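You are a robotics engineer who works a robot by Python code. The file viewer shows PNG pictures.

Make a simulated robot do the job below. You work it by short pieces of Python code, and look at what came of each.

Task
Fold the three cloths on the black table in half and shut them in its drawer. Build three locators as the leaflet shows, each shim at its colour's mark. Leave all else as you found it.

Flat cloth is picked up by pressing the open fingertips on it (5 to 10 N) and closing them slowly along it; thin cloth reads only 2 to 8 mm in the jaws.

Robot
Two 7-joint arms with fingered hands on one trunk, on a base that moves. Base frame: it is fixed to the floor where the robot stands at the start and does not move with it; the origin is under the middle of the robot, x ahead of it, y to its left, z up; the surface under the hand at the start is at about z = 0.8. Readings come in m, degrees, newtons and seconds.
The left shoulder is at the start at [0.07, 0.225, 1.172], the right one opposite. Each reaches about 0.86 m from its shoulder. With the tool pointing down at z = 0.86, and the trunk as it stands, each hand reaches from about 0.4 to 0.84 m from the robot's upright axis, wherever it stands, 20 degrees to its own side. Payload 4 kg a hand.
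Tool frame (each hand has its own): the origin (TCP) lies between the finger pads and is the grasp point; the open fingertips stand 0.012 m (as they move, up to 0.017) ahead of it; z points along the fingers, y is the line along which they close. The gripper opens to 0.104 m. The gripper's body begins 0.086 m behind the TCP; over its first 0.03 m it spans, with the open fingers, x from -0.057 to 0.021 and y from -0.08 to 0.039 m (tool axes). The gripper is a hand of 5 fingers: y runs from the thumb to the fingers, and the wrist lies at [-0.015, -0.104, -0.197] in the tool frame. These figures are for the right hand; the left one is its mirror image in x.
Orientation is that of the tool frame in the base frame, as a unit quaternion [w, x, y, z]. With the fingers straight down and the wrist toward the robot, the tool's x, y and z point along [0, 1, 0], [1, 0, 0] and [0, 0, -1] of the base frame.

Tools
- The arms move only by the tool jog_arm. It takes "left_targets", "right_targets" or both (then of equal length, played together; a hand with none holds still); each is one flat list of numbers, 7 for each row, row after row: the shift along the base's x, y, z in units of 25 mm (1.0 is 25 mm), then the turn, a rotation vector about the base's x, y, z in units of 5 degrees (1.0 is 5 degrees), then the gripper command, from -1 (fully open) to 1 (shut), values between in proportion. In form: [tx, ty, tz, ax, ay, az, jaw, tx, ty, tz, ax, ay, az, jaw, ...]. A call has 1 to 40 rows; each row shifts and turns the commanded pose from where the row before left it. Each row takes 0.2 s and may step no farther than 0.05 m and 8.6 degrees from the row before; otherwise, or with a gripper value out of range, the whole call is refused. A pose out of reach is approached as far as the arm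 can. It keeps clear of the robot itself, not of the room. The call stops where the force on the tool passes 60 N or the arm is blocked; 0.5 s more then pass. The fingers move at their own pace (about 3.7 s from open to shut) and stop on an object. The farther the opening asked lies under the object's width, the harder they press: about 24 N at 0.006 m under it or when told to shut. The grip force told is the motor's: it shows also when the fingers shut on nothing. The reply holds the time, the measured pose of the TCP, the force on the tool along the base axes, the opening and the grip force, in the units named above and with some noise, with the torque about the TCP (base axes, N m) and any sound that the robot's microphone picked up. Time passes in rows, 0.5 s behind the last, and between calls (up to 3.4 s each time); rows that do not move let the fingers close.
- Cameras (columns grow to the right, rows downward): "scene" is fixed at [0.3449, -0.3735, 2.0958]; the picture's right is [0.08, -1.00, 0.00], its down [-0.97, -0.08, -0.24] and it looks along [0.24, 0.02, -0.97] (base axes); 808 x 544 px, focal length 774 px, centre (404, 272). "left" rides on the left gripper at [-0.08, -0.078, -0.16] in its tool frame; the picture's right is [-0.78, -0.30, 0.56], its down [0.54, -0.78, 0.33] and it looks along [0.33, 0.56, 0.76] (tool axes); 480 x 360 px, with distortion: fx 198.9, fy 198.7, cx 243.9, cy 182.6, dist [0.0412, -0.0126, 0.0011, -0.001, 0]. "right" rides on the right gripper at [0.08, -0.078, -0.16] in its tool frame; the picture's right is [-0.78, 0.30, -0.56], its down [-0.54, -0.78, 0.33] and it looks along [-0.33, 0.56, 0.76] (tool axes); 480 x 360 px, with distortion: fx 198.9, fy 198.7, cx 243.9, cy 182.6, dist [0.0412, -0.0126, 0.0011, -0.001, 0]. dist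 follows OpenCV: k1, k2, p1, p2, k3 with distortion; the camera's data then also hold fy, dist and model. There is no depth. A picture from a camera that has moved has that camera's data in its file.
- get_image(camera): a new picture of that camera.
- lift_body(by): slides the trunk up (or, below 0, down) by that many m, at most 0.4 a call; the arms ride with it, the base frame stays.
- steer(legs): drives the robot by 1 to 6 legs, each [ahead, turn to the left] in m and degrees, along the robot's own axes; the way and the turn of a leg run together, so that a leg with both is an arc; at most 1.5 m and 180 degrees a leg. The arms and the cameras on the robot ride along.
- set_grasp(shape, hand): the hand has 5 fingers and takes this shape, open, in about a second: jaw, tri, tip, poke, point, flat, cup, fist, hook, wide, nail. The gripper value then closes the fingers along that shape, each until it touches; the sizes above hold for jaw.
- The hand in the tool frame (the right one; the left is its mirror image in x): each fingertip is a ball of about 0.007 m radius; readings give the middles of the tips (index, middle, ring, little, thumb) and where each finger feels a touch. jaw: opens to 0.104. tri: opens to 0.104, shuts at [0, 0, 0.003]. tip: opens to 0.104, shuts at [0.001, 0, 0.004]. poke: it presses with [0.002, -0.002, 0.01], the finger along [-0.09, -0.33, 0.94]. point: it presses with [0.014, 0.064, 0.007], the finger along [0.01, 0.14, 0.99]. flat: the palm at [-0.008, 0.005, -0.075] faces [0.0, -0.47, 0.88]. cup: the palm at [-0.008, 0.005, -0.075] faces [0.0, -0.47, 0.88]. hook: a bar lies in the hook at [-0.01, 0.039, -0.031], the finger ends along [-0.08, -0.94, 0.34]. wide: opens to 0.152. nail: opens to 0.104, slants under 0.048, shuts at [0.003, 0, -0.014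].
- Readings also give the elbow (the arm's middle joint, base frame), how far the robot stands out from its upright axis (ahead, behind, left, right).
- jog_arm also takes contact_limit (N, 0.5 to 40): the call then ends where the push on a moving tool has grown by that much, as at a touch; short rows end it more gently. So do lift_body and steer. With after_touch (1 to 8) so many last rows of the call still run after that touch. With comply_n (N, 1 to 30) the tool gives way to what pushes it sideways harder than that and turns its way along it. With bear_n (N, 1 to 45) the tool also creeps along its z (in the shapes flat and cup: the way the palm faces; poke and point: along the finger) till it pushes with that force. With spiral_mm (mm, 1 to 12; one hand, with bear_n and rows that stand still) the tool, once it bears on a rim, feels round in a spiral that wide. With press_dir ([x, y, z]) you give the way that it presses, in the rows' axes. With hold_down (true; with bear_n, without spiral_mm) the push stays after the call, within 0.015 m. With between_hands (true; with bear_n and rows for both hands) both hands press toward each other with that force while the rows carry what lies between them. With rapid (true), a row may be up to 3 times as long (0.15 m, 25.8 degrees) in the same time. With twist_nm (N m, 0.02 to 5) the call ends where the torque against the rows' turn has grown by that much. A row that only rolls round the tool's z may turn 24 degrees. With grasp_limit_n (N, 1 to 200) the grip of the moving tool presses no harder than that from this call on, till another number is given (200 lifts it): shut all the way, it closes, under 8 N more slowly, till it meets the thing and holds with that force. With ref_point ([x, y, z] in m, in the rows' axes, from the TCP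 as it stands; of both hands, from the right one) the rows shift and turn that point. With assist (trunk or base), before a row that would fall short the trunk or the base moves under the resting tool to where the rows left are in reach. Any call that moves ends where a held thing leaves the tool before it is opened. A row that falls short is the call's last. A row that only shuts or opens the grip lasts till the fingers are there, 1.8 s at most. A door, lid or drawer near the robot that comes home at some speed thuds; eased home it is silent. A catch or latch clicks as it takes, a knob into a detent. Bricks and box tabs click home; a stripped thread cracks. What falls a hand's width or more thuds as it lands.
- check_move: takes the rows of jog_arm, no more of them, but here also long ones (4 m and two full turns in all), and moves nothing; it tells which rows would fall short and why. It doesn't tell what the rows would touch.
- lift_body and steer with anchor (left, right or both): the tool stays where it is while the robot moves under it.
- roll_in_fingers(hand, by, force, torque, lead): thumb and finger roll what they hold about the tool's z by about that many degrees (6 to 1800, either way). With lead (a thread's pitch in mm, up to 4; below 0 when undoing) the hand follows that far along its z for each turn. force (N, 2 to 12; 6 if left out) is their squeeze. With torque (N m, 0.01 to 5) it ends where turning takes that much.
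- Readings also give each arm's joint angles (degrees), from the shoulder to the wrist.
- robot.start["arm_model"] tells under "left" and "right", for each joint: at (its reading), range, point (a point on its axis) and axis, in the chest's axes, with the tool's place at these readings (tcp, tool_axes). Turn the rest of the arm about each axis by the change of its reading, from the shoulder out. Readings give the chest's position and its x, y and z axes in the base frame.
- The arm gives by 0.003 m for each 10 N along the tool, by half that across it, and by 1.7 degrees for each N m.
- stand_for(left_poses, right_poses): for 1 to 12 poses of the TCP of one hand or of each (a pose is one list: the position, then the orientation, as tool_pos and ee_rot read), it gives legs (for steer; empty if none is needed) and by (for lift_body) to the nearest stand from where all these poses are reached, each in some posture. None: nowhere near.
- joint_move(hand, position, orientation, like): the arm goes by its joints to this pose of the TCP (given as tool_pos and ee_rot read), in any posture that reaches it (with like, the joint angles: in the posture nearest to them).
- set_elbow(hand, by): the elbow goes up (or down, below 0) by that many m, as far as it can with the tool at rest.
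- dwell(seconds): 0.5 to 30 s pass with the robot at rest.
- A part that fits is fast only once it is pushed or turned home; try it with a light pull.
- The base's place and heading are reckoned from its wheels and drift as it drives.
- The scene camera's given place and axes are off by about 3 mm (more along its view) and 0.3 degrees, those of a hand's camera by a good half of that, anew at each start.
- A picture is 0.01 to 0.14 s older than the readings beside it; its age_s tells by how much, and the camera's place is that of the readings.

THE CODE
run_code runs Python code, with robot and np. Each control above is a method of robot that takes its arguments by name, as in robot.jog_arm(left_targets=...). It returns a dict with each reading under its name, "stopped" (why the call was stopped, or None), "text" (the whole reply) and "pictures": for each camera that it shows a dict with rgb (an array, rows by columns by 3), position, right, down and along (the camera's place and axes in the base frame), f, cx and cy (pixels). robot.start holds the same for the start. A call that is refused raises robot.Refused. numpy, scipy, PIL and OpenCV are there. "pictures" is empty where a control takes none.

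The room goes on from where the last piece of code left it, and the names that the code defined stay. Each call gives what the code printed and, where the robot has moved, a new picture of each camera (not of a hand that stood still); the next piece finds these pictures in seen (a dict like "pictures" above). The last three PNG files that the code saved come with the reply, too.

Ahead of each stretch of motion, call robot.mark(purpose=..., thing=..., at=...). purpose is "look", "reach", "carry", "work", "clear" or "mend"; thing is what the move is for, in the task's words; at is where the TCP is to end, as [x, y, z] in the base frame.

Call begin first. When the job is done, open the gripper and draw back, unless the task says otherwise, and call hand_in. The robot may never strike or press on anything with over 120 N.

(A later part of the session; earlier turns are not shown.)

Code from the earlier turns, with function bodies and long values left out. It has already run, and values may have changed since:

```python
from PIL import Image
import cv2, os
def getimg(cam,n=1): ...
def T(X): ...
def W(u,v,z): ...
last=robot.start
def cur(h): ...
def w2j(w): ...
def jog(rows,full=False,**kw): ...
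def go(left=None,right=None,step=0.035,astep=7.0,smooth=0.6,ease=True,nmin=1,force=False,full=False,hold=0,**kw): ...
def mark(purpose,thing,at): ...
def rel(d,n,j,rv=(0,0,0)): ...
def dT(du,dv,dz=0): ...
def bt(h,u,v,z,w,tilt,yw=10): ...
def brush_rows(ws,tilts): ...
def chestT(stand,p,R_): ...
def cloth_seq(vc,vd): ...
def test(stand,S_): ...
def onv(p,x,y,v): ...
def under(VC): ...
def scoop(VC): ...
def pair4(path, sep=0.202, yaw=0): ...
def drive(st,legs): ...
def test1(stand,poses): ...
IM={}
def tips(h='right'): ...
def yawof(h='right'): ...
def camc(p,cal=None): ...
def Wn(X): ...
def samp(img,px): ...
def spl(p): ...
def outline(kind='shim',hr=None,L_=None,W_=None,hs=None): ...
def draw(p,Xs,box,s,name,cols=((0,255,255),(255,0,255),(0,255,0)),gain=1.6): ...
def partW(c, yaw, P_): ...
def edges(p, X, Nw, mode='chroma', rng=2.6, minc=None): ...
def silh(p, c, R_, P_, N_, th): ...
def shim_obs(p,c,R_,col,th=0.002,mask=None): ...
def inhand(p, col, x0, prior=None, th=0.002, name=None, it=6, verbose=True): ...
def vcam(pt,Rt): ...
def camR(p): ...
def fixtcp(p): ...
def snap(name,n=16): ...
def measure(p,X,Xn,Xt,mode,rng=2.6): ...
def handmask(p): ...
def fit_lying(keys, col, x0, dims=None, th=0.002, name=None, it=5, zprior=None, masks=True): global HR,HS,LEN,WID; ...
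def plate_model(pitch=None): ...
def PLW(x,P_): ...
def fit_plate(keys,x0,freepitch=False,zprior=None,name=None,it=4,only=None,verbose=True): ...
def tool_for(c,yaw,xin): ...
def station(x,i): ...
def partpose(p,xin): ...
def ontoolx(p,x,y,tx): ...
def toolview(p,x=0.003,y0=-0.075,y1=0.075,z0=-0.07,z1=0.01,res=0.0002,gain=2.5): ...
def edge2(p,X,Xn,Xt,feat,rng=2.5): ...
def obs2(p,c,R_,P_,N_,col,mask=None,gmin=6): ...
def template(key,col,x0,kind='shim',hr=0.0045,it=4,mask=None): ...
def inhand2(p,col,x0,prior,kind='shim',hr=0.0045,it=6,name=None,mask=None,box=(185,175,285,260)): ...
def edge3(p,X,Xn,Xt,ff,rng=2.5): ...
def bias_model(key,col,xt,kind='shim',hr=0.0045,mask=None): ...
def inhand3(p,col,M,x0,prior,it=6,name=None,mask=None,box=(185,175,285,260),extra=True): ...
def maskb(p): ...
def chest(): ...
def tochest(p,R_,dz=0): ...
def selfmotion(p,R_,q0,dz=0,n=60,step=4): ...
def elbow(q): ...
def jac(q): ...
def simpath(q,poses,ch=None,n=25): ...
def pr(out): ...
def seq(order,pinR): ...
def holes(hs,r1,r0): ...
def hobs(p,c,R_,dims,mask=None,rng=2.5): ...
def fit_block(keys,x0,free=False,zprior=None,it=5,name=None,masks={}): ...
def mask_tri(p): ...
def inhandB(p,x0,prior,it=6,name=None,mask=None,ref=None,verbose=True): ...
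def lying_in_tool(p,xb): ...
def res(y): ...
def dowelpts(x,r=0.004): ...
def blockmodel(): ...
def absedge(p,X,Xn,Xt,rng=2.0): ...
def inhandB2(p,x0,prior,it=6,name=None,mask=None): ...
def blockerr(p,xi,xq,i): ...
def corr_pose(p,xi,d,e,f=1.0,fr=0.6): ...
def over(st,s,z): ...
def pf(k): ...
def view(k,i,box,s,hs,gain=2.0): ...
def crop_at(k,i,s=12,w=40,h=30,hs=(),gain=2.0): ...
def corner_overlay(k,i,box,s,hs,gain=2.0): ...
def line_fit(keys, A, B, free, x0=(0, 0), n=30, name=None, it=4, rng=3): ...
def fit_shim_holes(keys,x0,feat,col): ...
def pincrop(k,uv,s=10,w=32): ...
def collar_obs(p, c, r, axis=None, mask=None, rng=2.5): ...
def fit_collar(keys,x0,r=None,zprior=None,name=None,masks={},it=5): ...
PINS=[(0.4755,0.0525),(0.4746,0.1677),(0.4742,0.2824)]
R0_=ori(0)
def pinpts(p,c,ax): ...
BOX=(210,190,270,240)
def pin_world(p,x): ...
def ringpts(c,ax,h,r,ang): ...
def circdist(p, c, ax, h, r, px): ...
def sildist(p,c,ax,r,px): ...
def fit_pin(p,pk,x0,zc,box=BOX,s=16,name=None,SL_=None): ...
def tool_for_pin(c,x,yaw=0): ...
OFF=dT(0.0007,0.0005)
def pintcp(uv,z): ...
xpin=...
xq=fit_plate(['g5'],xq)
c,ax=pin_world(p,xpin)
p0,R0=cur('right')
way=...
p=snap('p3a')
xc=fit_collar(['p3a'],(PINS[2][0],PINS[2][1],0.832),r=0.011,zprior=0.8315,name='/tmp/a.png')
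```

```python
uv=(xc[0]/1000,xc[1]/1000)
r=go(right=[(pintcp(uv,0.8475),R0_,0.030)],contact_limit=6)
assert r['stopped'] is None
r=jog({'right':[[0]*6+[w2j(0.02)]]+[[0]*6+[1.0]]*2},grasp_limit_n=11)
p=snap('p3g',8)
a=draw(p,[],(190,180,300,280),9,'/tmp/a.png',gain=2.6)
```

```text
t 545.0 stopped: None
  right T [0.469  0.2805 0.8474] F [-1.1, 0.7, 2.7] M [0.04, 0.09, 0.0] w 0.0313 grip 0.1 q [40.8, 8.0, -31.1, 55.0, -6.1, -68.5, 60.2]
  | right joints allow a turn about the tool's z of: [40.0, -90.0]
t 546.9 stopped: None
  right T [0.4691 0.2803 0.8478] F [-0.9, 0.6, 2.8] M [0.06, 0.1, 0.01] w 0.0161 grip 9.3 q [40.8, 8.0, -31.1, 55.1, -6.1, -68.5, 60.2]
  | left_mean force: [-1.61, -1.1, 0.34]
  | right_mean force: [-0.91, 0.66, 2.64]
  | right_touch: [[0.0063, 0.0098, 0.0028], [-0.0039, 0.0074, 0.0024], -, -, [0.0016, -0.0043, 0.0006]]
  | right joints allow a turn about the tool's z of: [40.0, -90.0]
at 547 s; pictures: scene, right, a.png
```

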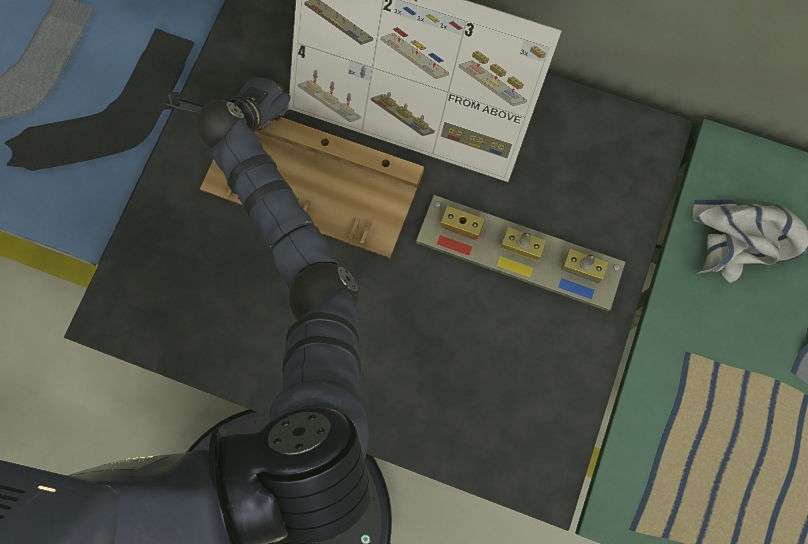

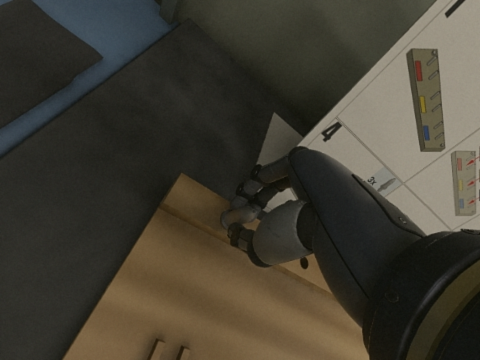

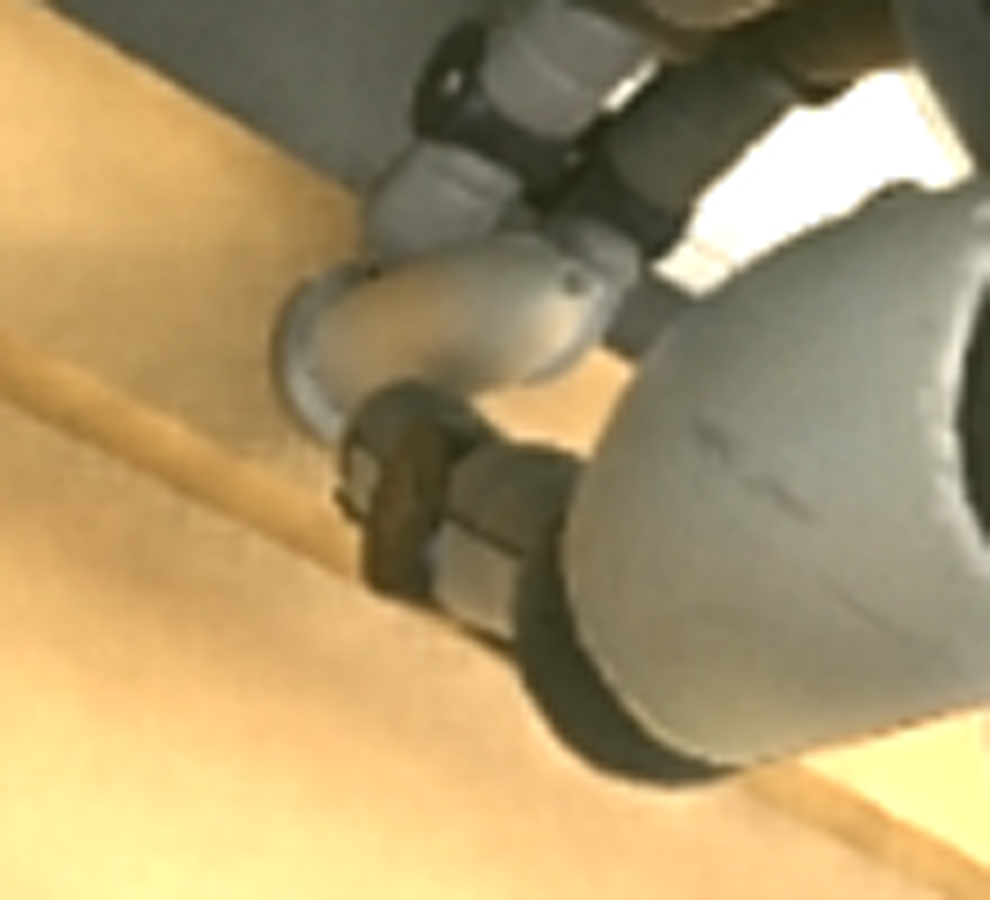

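```python
mark('carry','pin',pintcp((0.4188,-0.1110),0.863))
r=jog({'right':rel(dT(0,0,0.024),4,1.0)+rel(dT(-0.004,-0.002,0.022),2,1.0)})
p=snap('p3up')
a=draw(p,[],BOX,16,'/tmp/a.png',gain=2.6)
```

```text
t 548.6 stopped: None
  right T [0.4654 0.278  0.8935] F [0.4, 0.5, -1.1] M [0.09, 0.08, -0.08] w 0.0113 grip 11.0 q [40.7, 9.6, -29.7, 64.4, -4.8, -76.6, 57.4]
  | right_touch: [[0.0075, 0.0102, 0.0039], [-0.0039, 0.006, 0.0027], -, -, [0.0021, -0.0055, 0.0015]]
  | right joints allow a turn about the tool's z of: [50.0, -100.0]
at 549 s; pictures: scene, right, a.png
```

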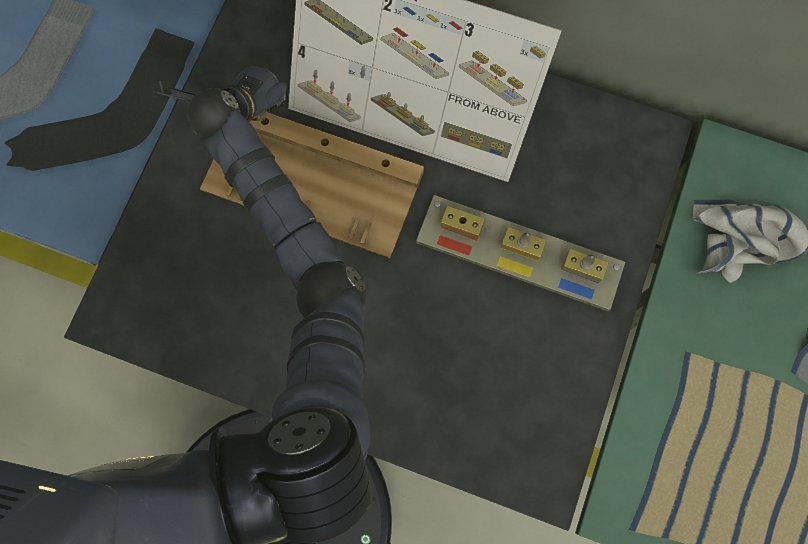

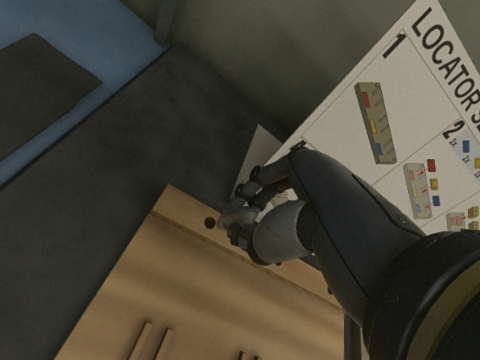

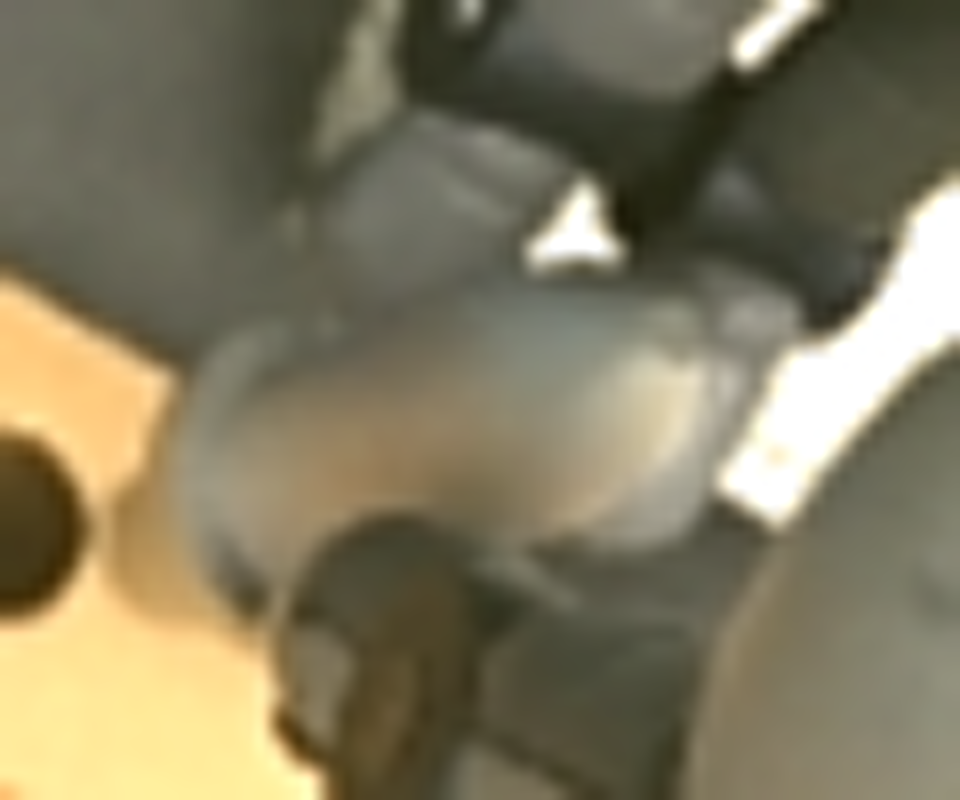

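```python
p=snap('p3up2')
pk={'tip':(680,340),'collar':[(178,460),(190,395),(222,343),(262,318),(195,540),(235,595)],'body':[(330,340),(420,302),(490,278)],'end':[(112,545),(125,588),(162,617),(122,500)]}
xp3=fit_pin(p,pk,[0,3,16,0,0],15.8,name='/tmp/a.png',SL_=(18.5,1))
a=draw(p,[],BOX,16,'/tmp/b.png',gain=2.6)
print(robot.dwell.__doc__ if False else '')
```

```text
pin [ 0.73  2.6  15.86  0.84 -0.23 20.5 ] +- [0.18 0.21 0.3  0.45 0.48 0.65] res [ 0.4  0.  -0.1  0.1  0.3  0.2 -0.3 -0.6  0.1  0.1 -0.1 -0.6  0.1  0.3  0.3 -0.2  0.6]
at 549 s; pictures: a.png, b.png
```

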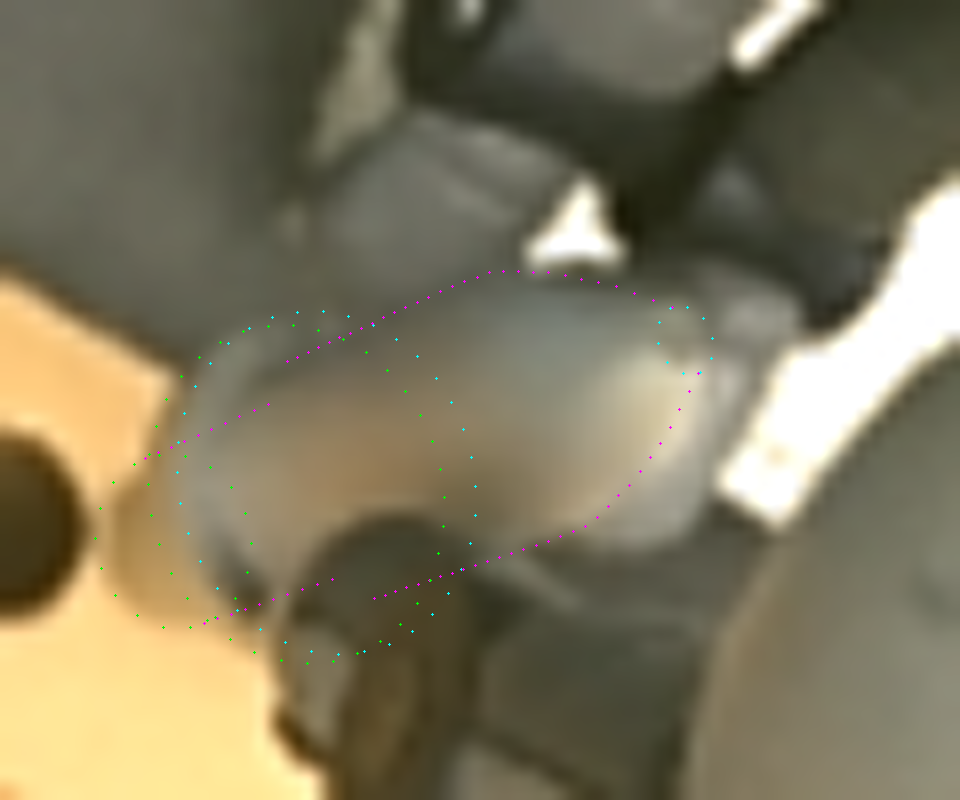

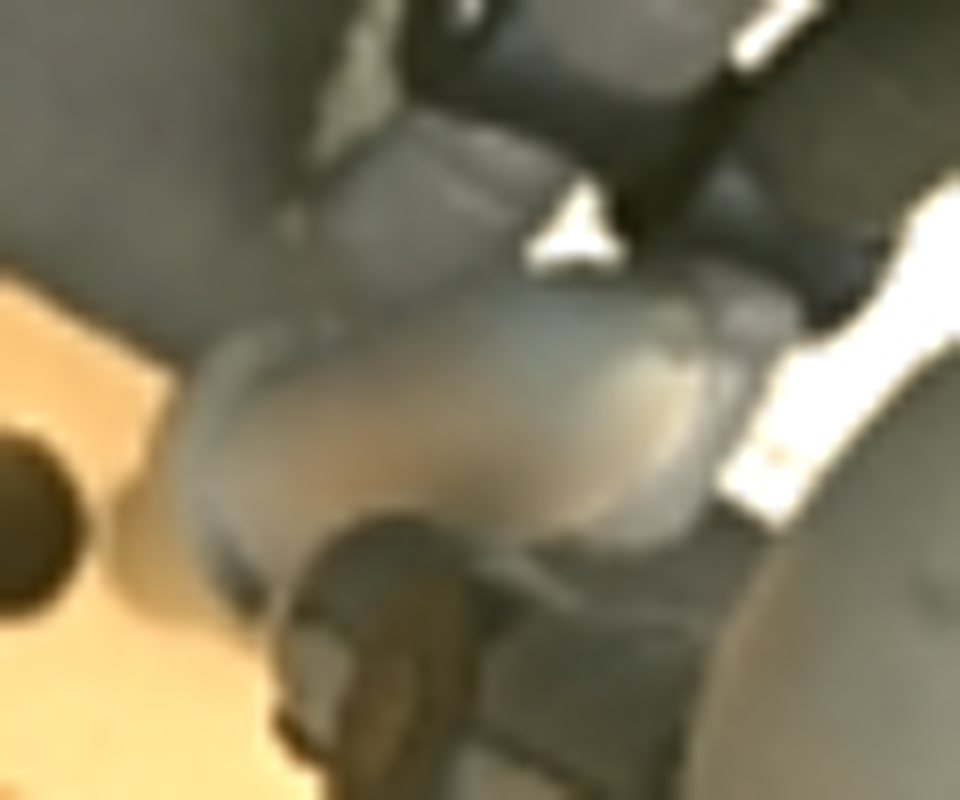

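```python
xpin=xp3
pt,Rt=tool_for_pin((0.4188,-0.1110,0.879),xpin)
r=go(right=[(W(0.435,0.19,0.902),Rt,0),(pt-OFF+dT(0,0.05,0.006),Rt,0),(pt-OFF,Rt,0)])
p=snap('p3h')
xq=fit_plate(['p3h'],xq,zprior=(817.5,0.3))
st=station(xq,0); print('station',st)
xb=fit_block(['p3h'],(st[0],st[1],0.8455,xq[3]),zprior=(0.8455,0.0003),name='/tmp/b.png')
c,ax=pin_world(p,xpin); print(T(c),ax)
a=draw(p,pinpts(p,c,ax),BOX,16,'/tmp/a.png',gain=2.6)
```

```text
t 551.7 stopped: None
  right T [ 0.4153 -0.1123  0.8948] F [0.0, 1.0, -0.3] M [-0.19, 0.26, 0.05] w 0.0106 grip 10.5 q [-20.9, 52.2, 10.9, 108.0, 26.3, -61.5, 48.9]
  | right_touch: [[0.0066, 0.0098, 0.0042], [-0.0041, 0.0056, 0.0028], -, -, [0.0018, -0.0045, 0.0026]]
  | right joints allow a turn about the tool's z of: [200.0, -40.0]
plate [ 418.96 -110.96  818.28    0.63] +- [0.06 0.13 0.2  0.02] n [113] rms 0.13
station [ 0.419  -0.111   0.8183]
block [ 419.04 -110.83  844.24   -2.09   44.      4.7     6.04] +- [0.52 0.42 1.39 0.6  0.01 0.12 0.13] n [41] rms 0.43
[ 0.4185 -0.1107  0.879 ] [-0.0026 -0.0015  1.    ]
at 552 s; pictures: scene, right, b.png, a.png
```

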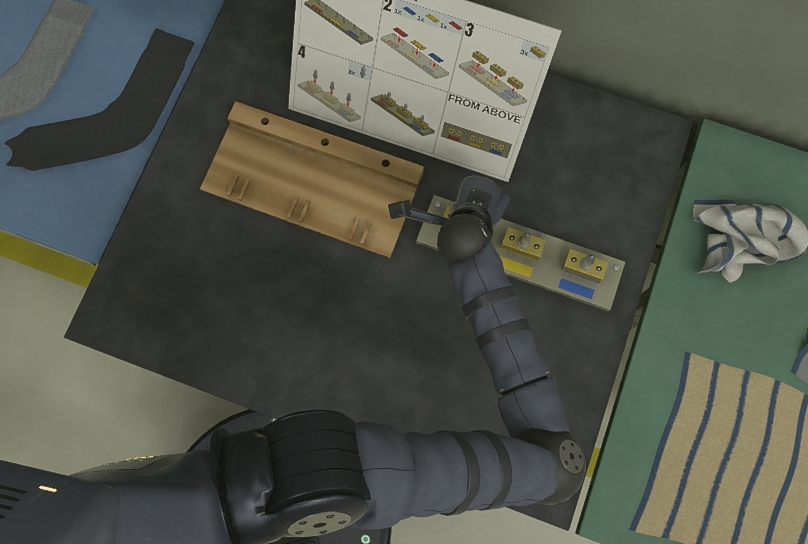

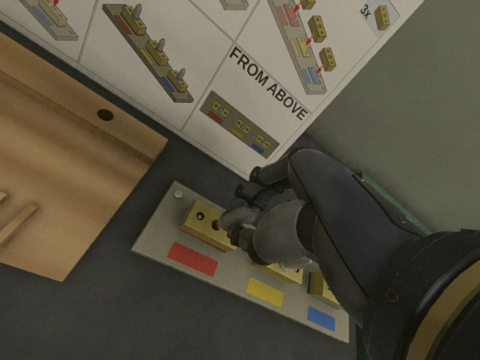

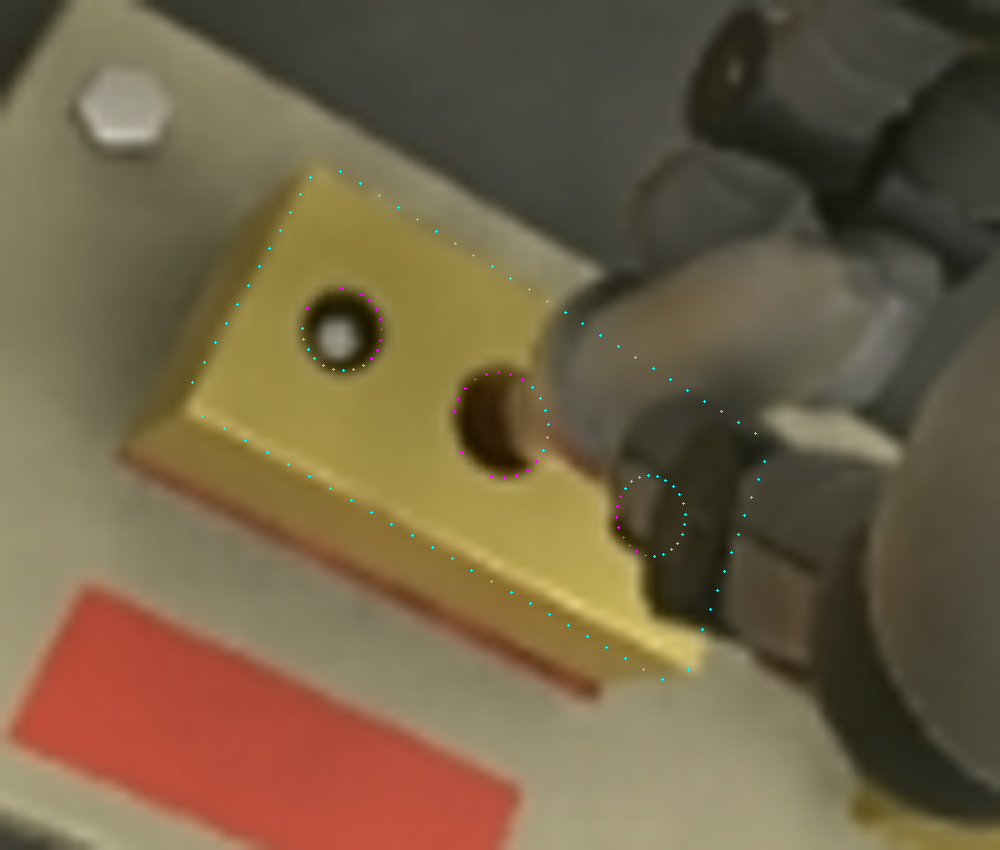

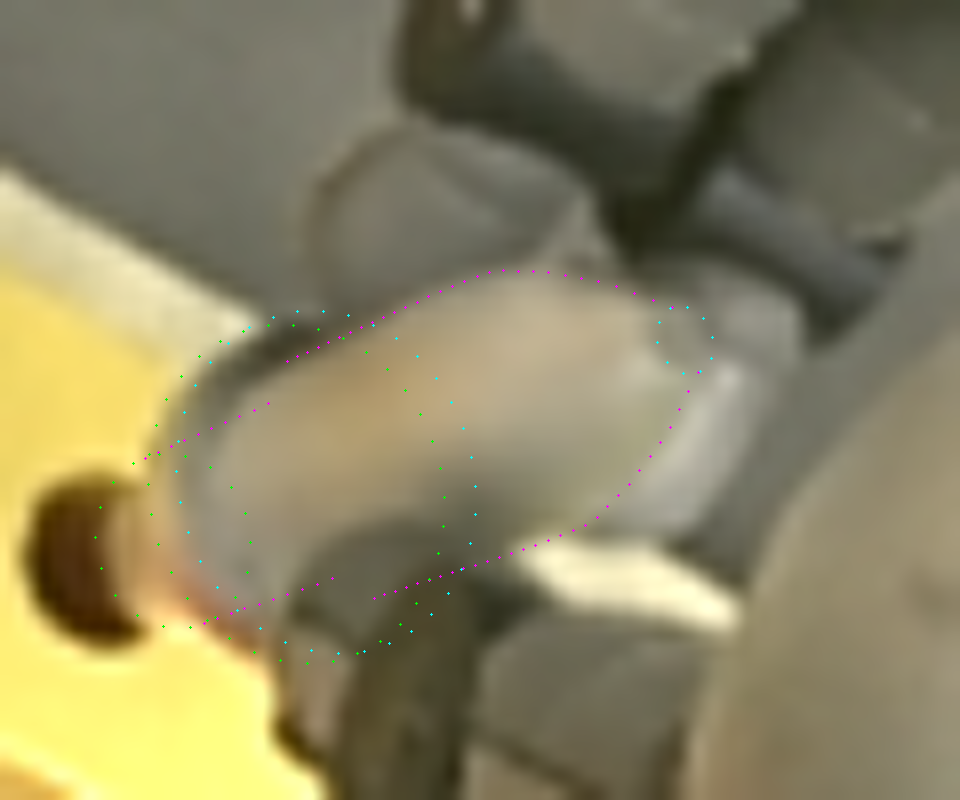

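```python
pk={'tip':(678,330),'collar':[(175,470),(186,412),(222,358),(268,324),(305,318),(192,545)],'body':[(340,335),(420,292),(490,266),(540,545)],'end':[(106,545),(116,590),(116,502),(148,622)]}
xp4=fit_pin(p,pk,xpin,15.8,name='/tmp/a.png',SL_=(18.5,1))
for x in (xpin,xp4):
    c,ax=pin_world(p,x); print(T(c),ax,T(c-ax*0.02))
```

```text
pin [ 0.83  2.07 15.83  1.33  1.2  20.52] +- [0.19 0.22 0.3  0.44 0.48 0.66] res [ 0.2 -0.  -0.1 -0.2 -0.3  0.   0.  -0.3  0.   0.2  0.4 -0.2  0.2  0.1  0.2  0.2  0.1  0.6]
[ 0.4185 -0.1107  0.879 ] [-0.0026 -0.0015  1.    ] [ 0.4186 -0.1107  0.859 ]
[ 0.418  -0.1106  0.8791] [ 0.0236 -0.0001  0.9997] [ 0.4176 -0.1107  0.8591]
at 552 s; pictures: a.png
```

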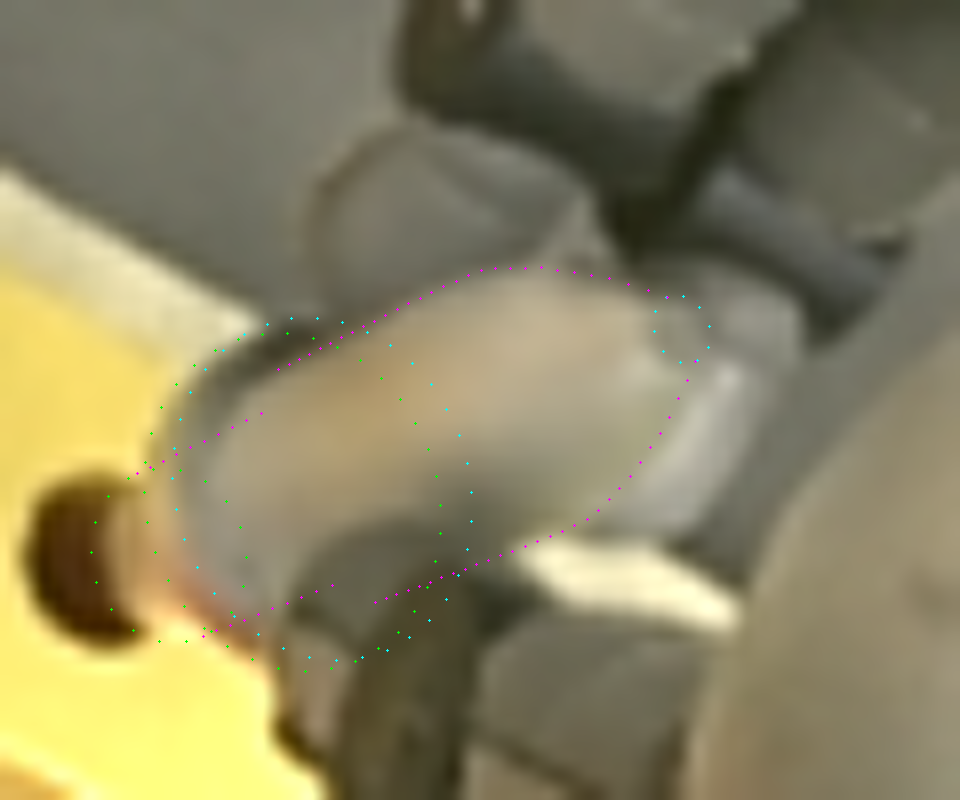

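```python
xpin=(xp3+2*xp4)/3
r=jog({'right':rel(dT(0.0008,-0.0002,-0.009),2,1.0)},contact_limit=8)
p=snap('p3low')
c,ax=pin_world(p,xpin); print(T(c),ax,T(c-ax*0.02))
a=draw(p,[],(190,180,300,280),9,'/tmp/a.png',gain=2.6)
```

```text
t 552.6 stopped: None
  right T [ 0.4158 -0.1123  0.885 ] F [-0.9, 2.1, 1.4] M [-0.31, 0.08, 0.09] w 0.0108 grip 11.2 q [-20.3, 51.4, 9.8, 106.7, 25.3, -60.4, 48.7]
  | right_touch: [[0.007, 0.0099, 0.0041], [-0.0042, 0.0064, 0.0029], -, -, [0.0015, -0.0046, 0.0017]]
  | right joints allow a turn about the tool's z of: [80.0, -40.0]
[ 0.4188 -0.1108  0.8694] [0.0153 0.001  0.9999] [ 0.4186 -0.1109  0.8494]
at 553 s; pictures: scene, right, a.png
```

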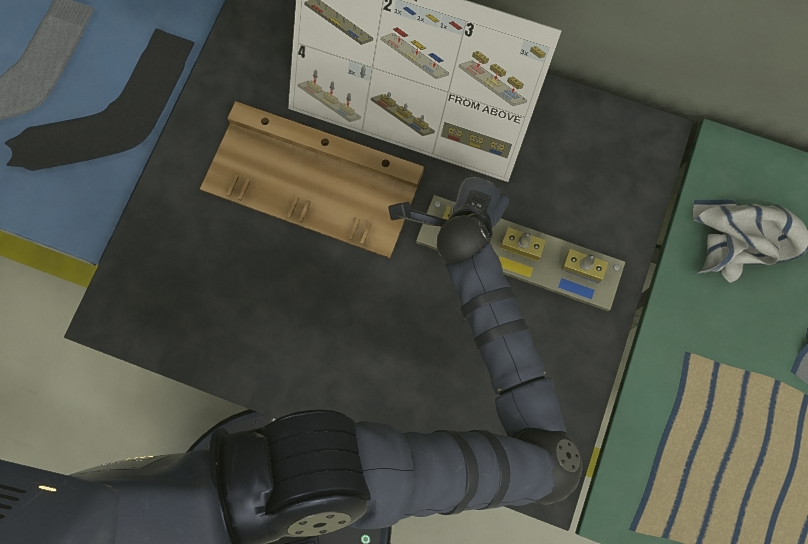

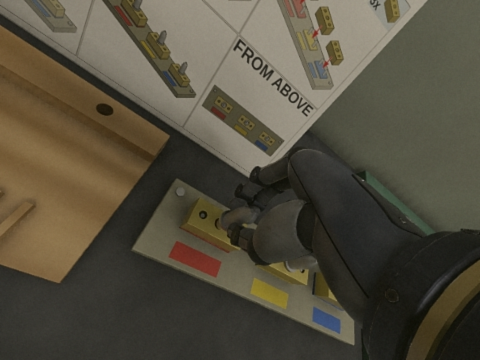

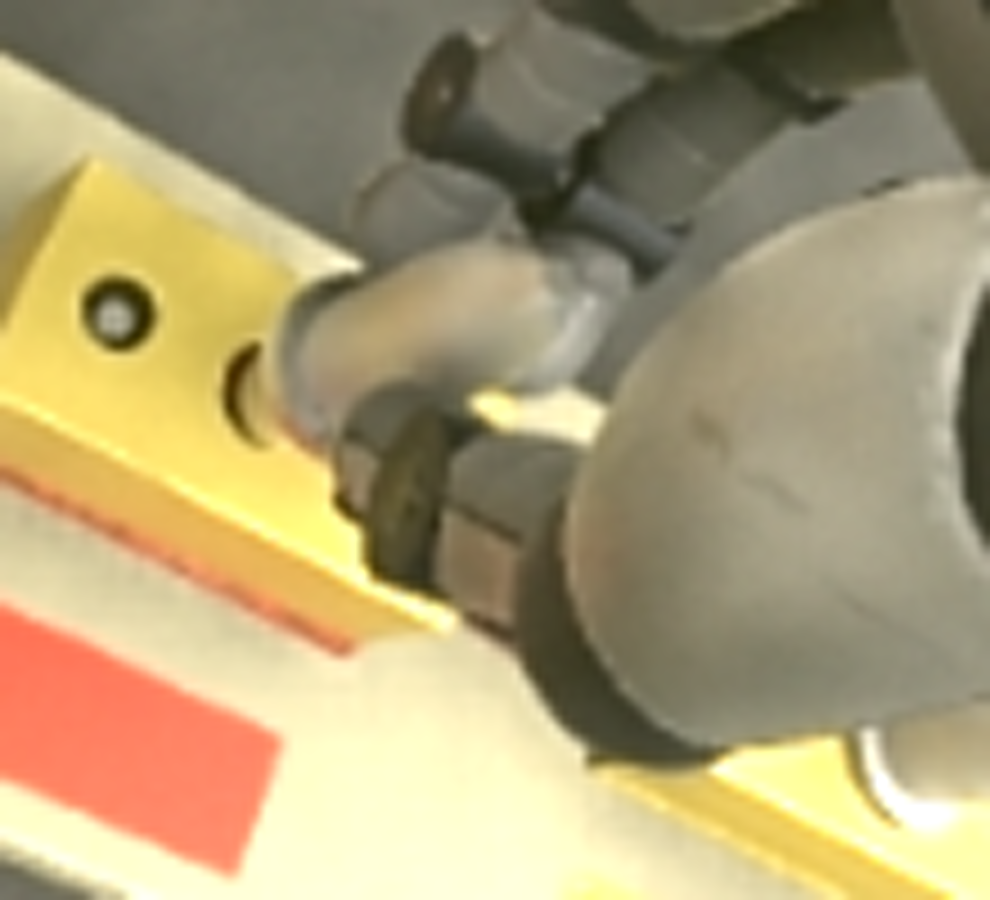

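```python
r=jog({'right':rel(dT(0.0006,0,-0.002),1,1.0)+rel(dT(0,0,-0.0225),7,1.0)},contact_limit=8)
p=snap('p3in')
c,ax=pin_world(p,xpin); print(T(c),ax)
a=draw(p,pinpts(p,c,ax)[:1],(190,180,300,280),9,'/tmp/a.png',gain=2.6)
```

```text
t 554.5 stopped: None
  right T [ 0.4171 -0.1119  0.8645] F [0.8, 0.7, 4.4] M [-0.38, 0.19, 0.06] w 0.011 grip 11.2 q [-18.9, 49.5, 7.5, 103.6, 23.2, -57.7, 48.3]
  | right_touch: [[0.0069, 0.0094, 0.0043], [-0.0049, 0.0063, 0.0037], -, -, [0.002, -0.0047, 0.002]]
  | right joints allow a turn about the tool's z of: [200.0, -40.0]
[ 0.4201 -0.1104  0.8488] [0.0108 0.0019 0.9999]
at 555 s; pictures: scene, right, a.png
```

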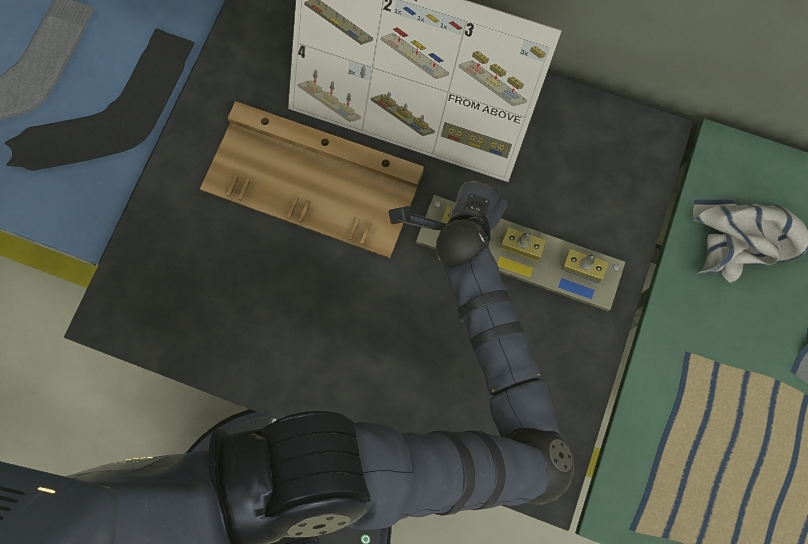

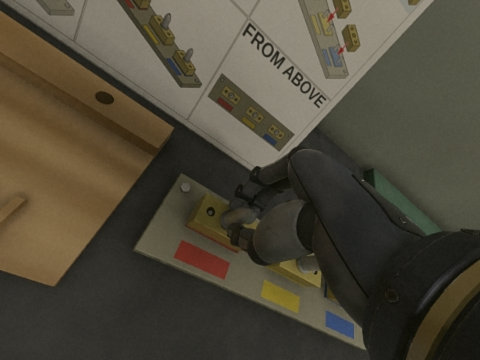

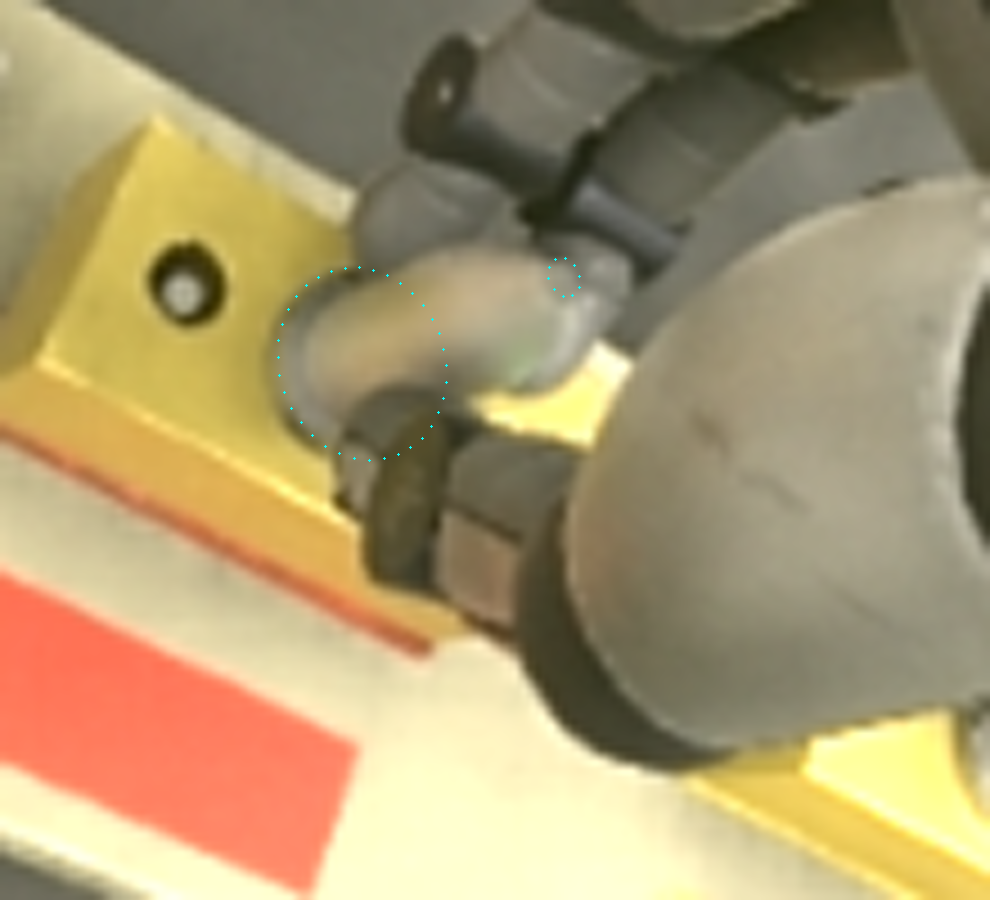

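```python
p0,R0=cur('right')
fin=W(0.30,-0.27,0.955)
mark('clear','pin',fin)
r=jog({'right':rel([0,0,0.002],1,1.0)+[[0]*6+[w2j(0.034)]]+rel(dT(0.002,0,0.045),3,w2j(0.034))})
snap('p3done',16)
r=go(right=[(W(0.385,-0.17,0.935),R0_,0.06),(fin,R0_,0.09)])
p=snap('final')
Image.fromarray(cv2.resize(np.clip(p['rgb']*1.8,0,255).astype(np.uint8),None,fx=3,fy=3,interpolation=cv2.INTER_CUBIC)).save('/tmp/a.png')
a=draw(IM['p3done'],[],(160,170,360,330),6,'/tmp/b.png',gain=2.0)
```

```text
t 557.0 stopped: None
  right T [ 0.4186 -0.112   0.9088] F [-0.3, 1.6, -0.4] M [-0.17, 0.03, -0.12] w 0.0336 grip 0.0 q [-20.8, 53.8, 11.8, 108.9, 27.9, -62.9, 49.2]
  | right joints allow a turn about the tool's z of: [200.0, -200.0]
t 559.0 stopped: None
  right T [ 0.3002 -0.2707  0.9548] F [0.1, 0.3, 0.3] M [-0.21, 0.1, -0.14] w 0.092 grip 0.1 q [-49.2, 28.6, 56.1, 121.8, 46.5, -63.3, 13.4]
  | right joints allow a turn about the tool's z of: [250.0, -200.0]
at 559 s; pictures: scene, right, a.png, b.png
```

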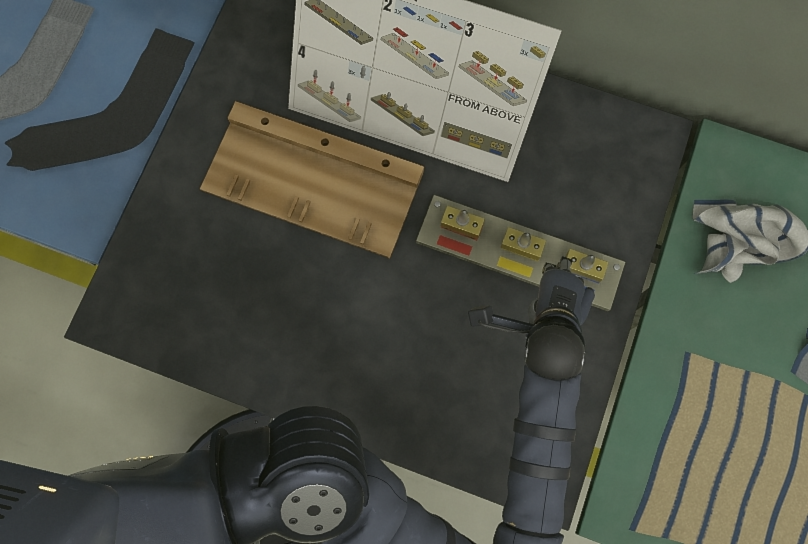

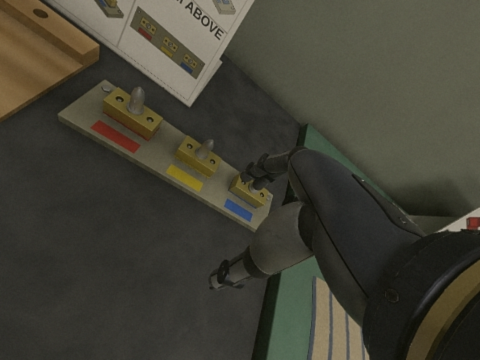

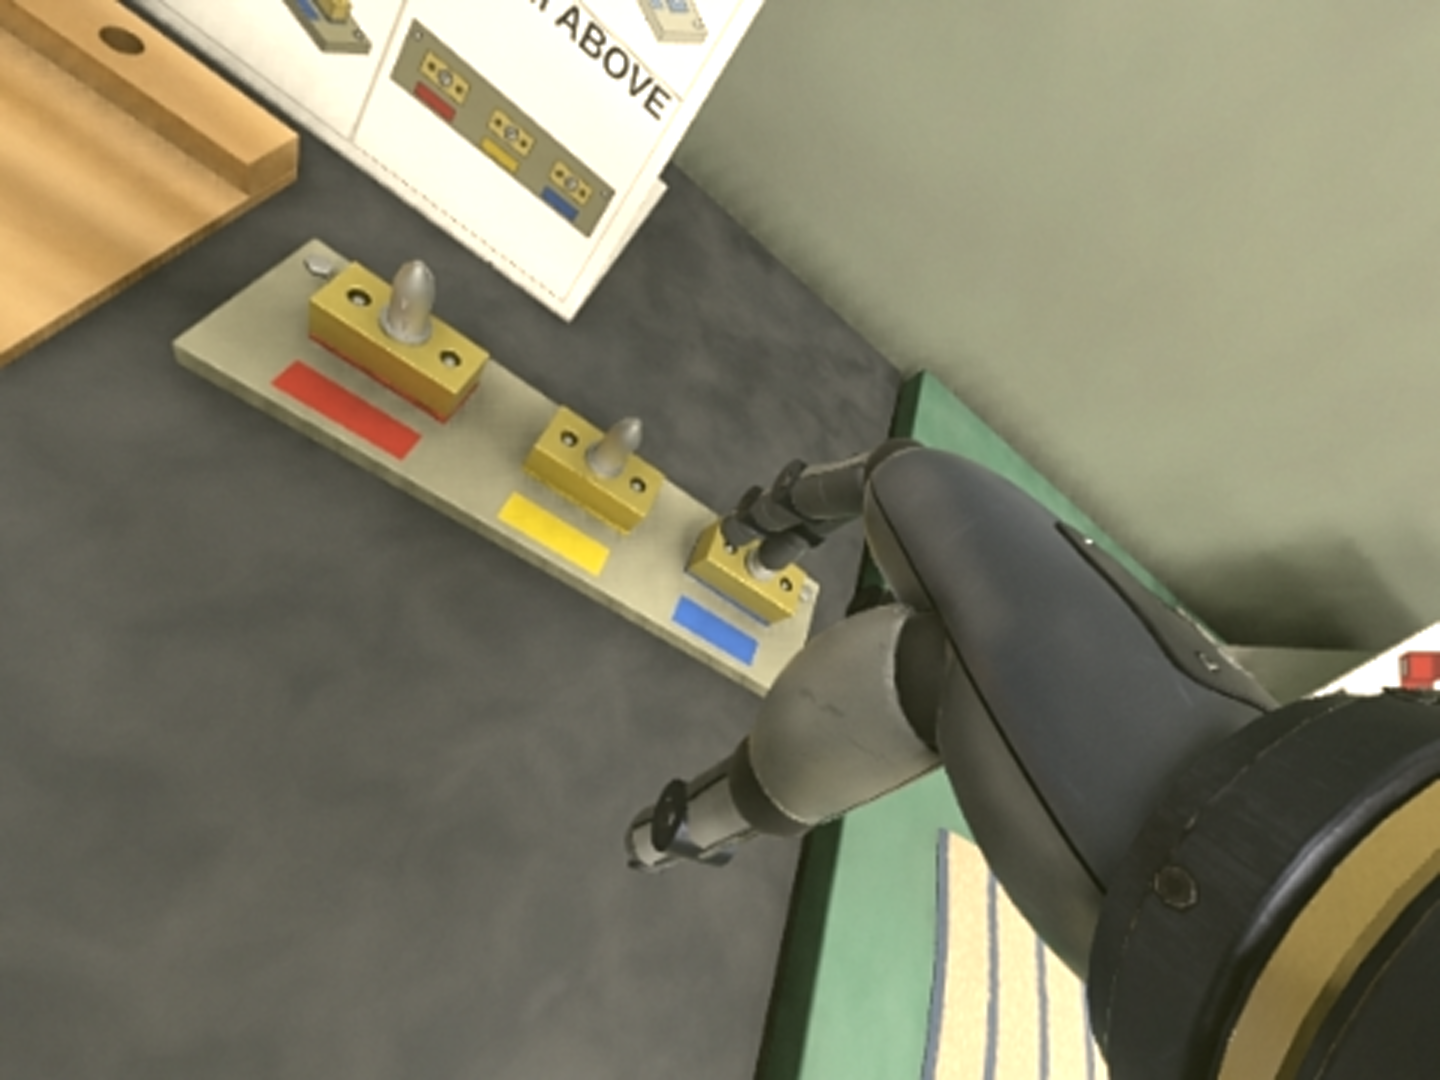

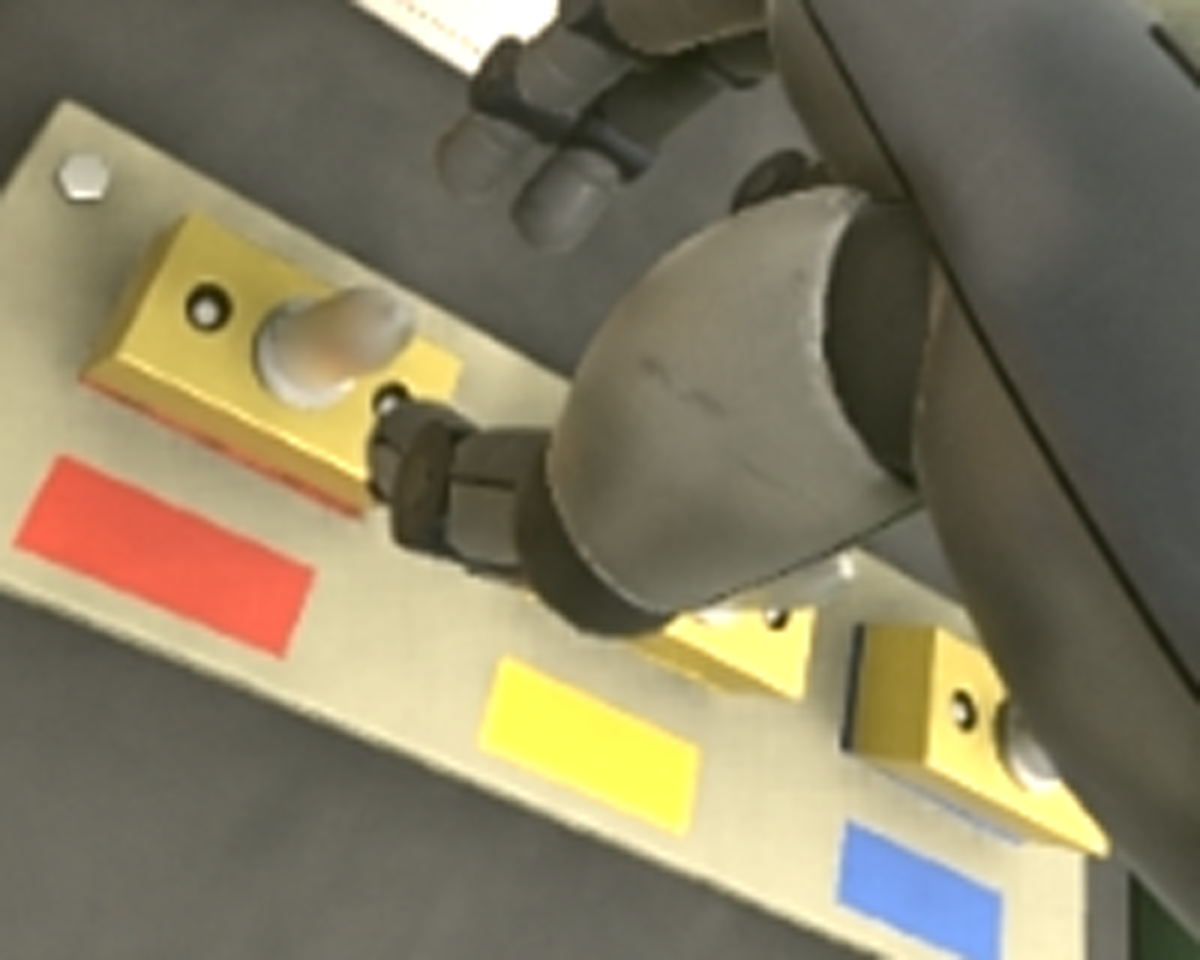

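```python
p=IM['final']
Xs=[[],[],[]]
for i in range(3):
    s=station(xq,i); c=W(s[0],s[1],0.8485)
    pts=pinpts(p,c,np.array([0,0,1.]))
    Xs[0].append(pts[0])
a=draw(p,[np.vstack(Xs[0])],(95,75,275,215),7,'/tmp/a.png',gain=1.9)
sc=getimg('scene',8); s0=robot.start['pictures']['scene']['rgb']
Image.fromarray(np.vstack([np.clip(s0*1.3,0,255),np.clip(sc['rgb']*1.3,0,255)]).astype(np.uint8)).save('/tmp/b.png')
l=getimg('left',8)
Image.fromarray(cv2.resize(np.clip(l['rgb']*1.8,0,255).astype(np.uint8),None,fx=2,fy=2,interpolation=cv2.INTER_CUBIC)).save('/tmp/c.png')
print(T(cur('left')[0]),last.get('left_gripper_width'),[k for k in last if 'left' in k])
```

```text
[-0.0857  0.5902  0.9902] 0.0439 ['left_tool_pos', 'left_ee_rot', 'left_contact_force', 'left_ft_torque', 'left_gripper_width', 'left_finger_force', 'left_shape', 'left_fingertips', 'left_joint angles', 'left_elbow', 'trunk travel left (down, up)', 'left_mean force', "left joints allow a turn about the tool's z of", 'stopped in row 15 (left hand)', 'left_touch']
at 559 s; pictures: a.png, b.png, c.png
```

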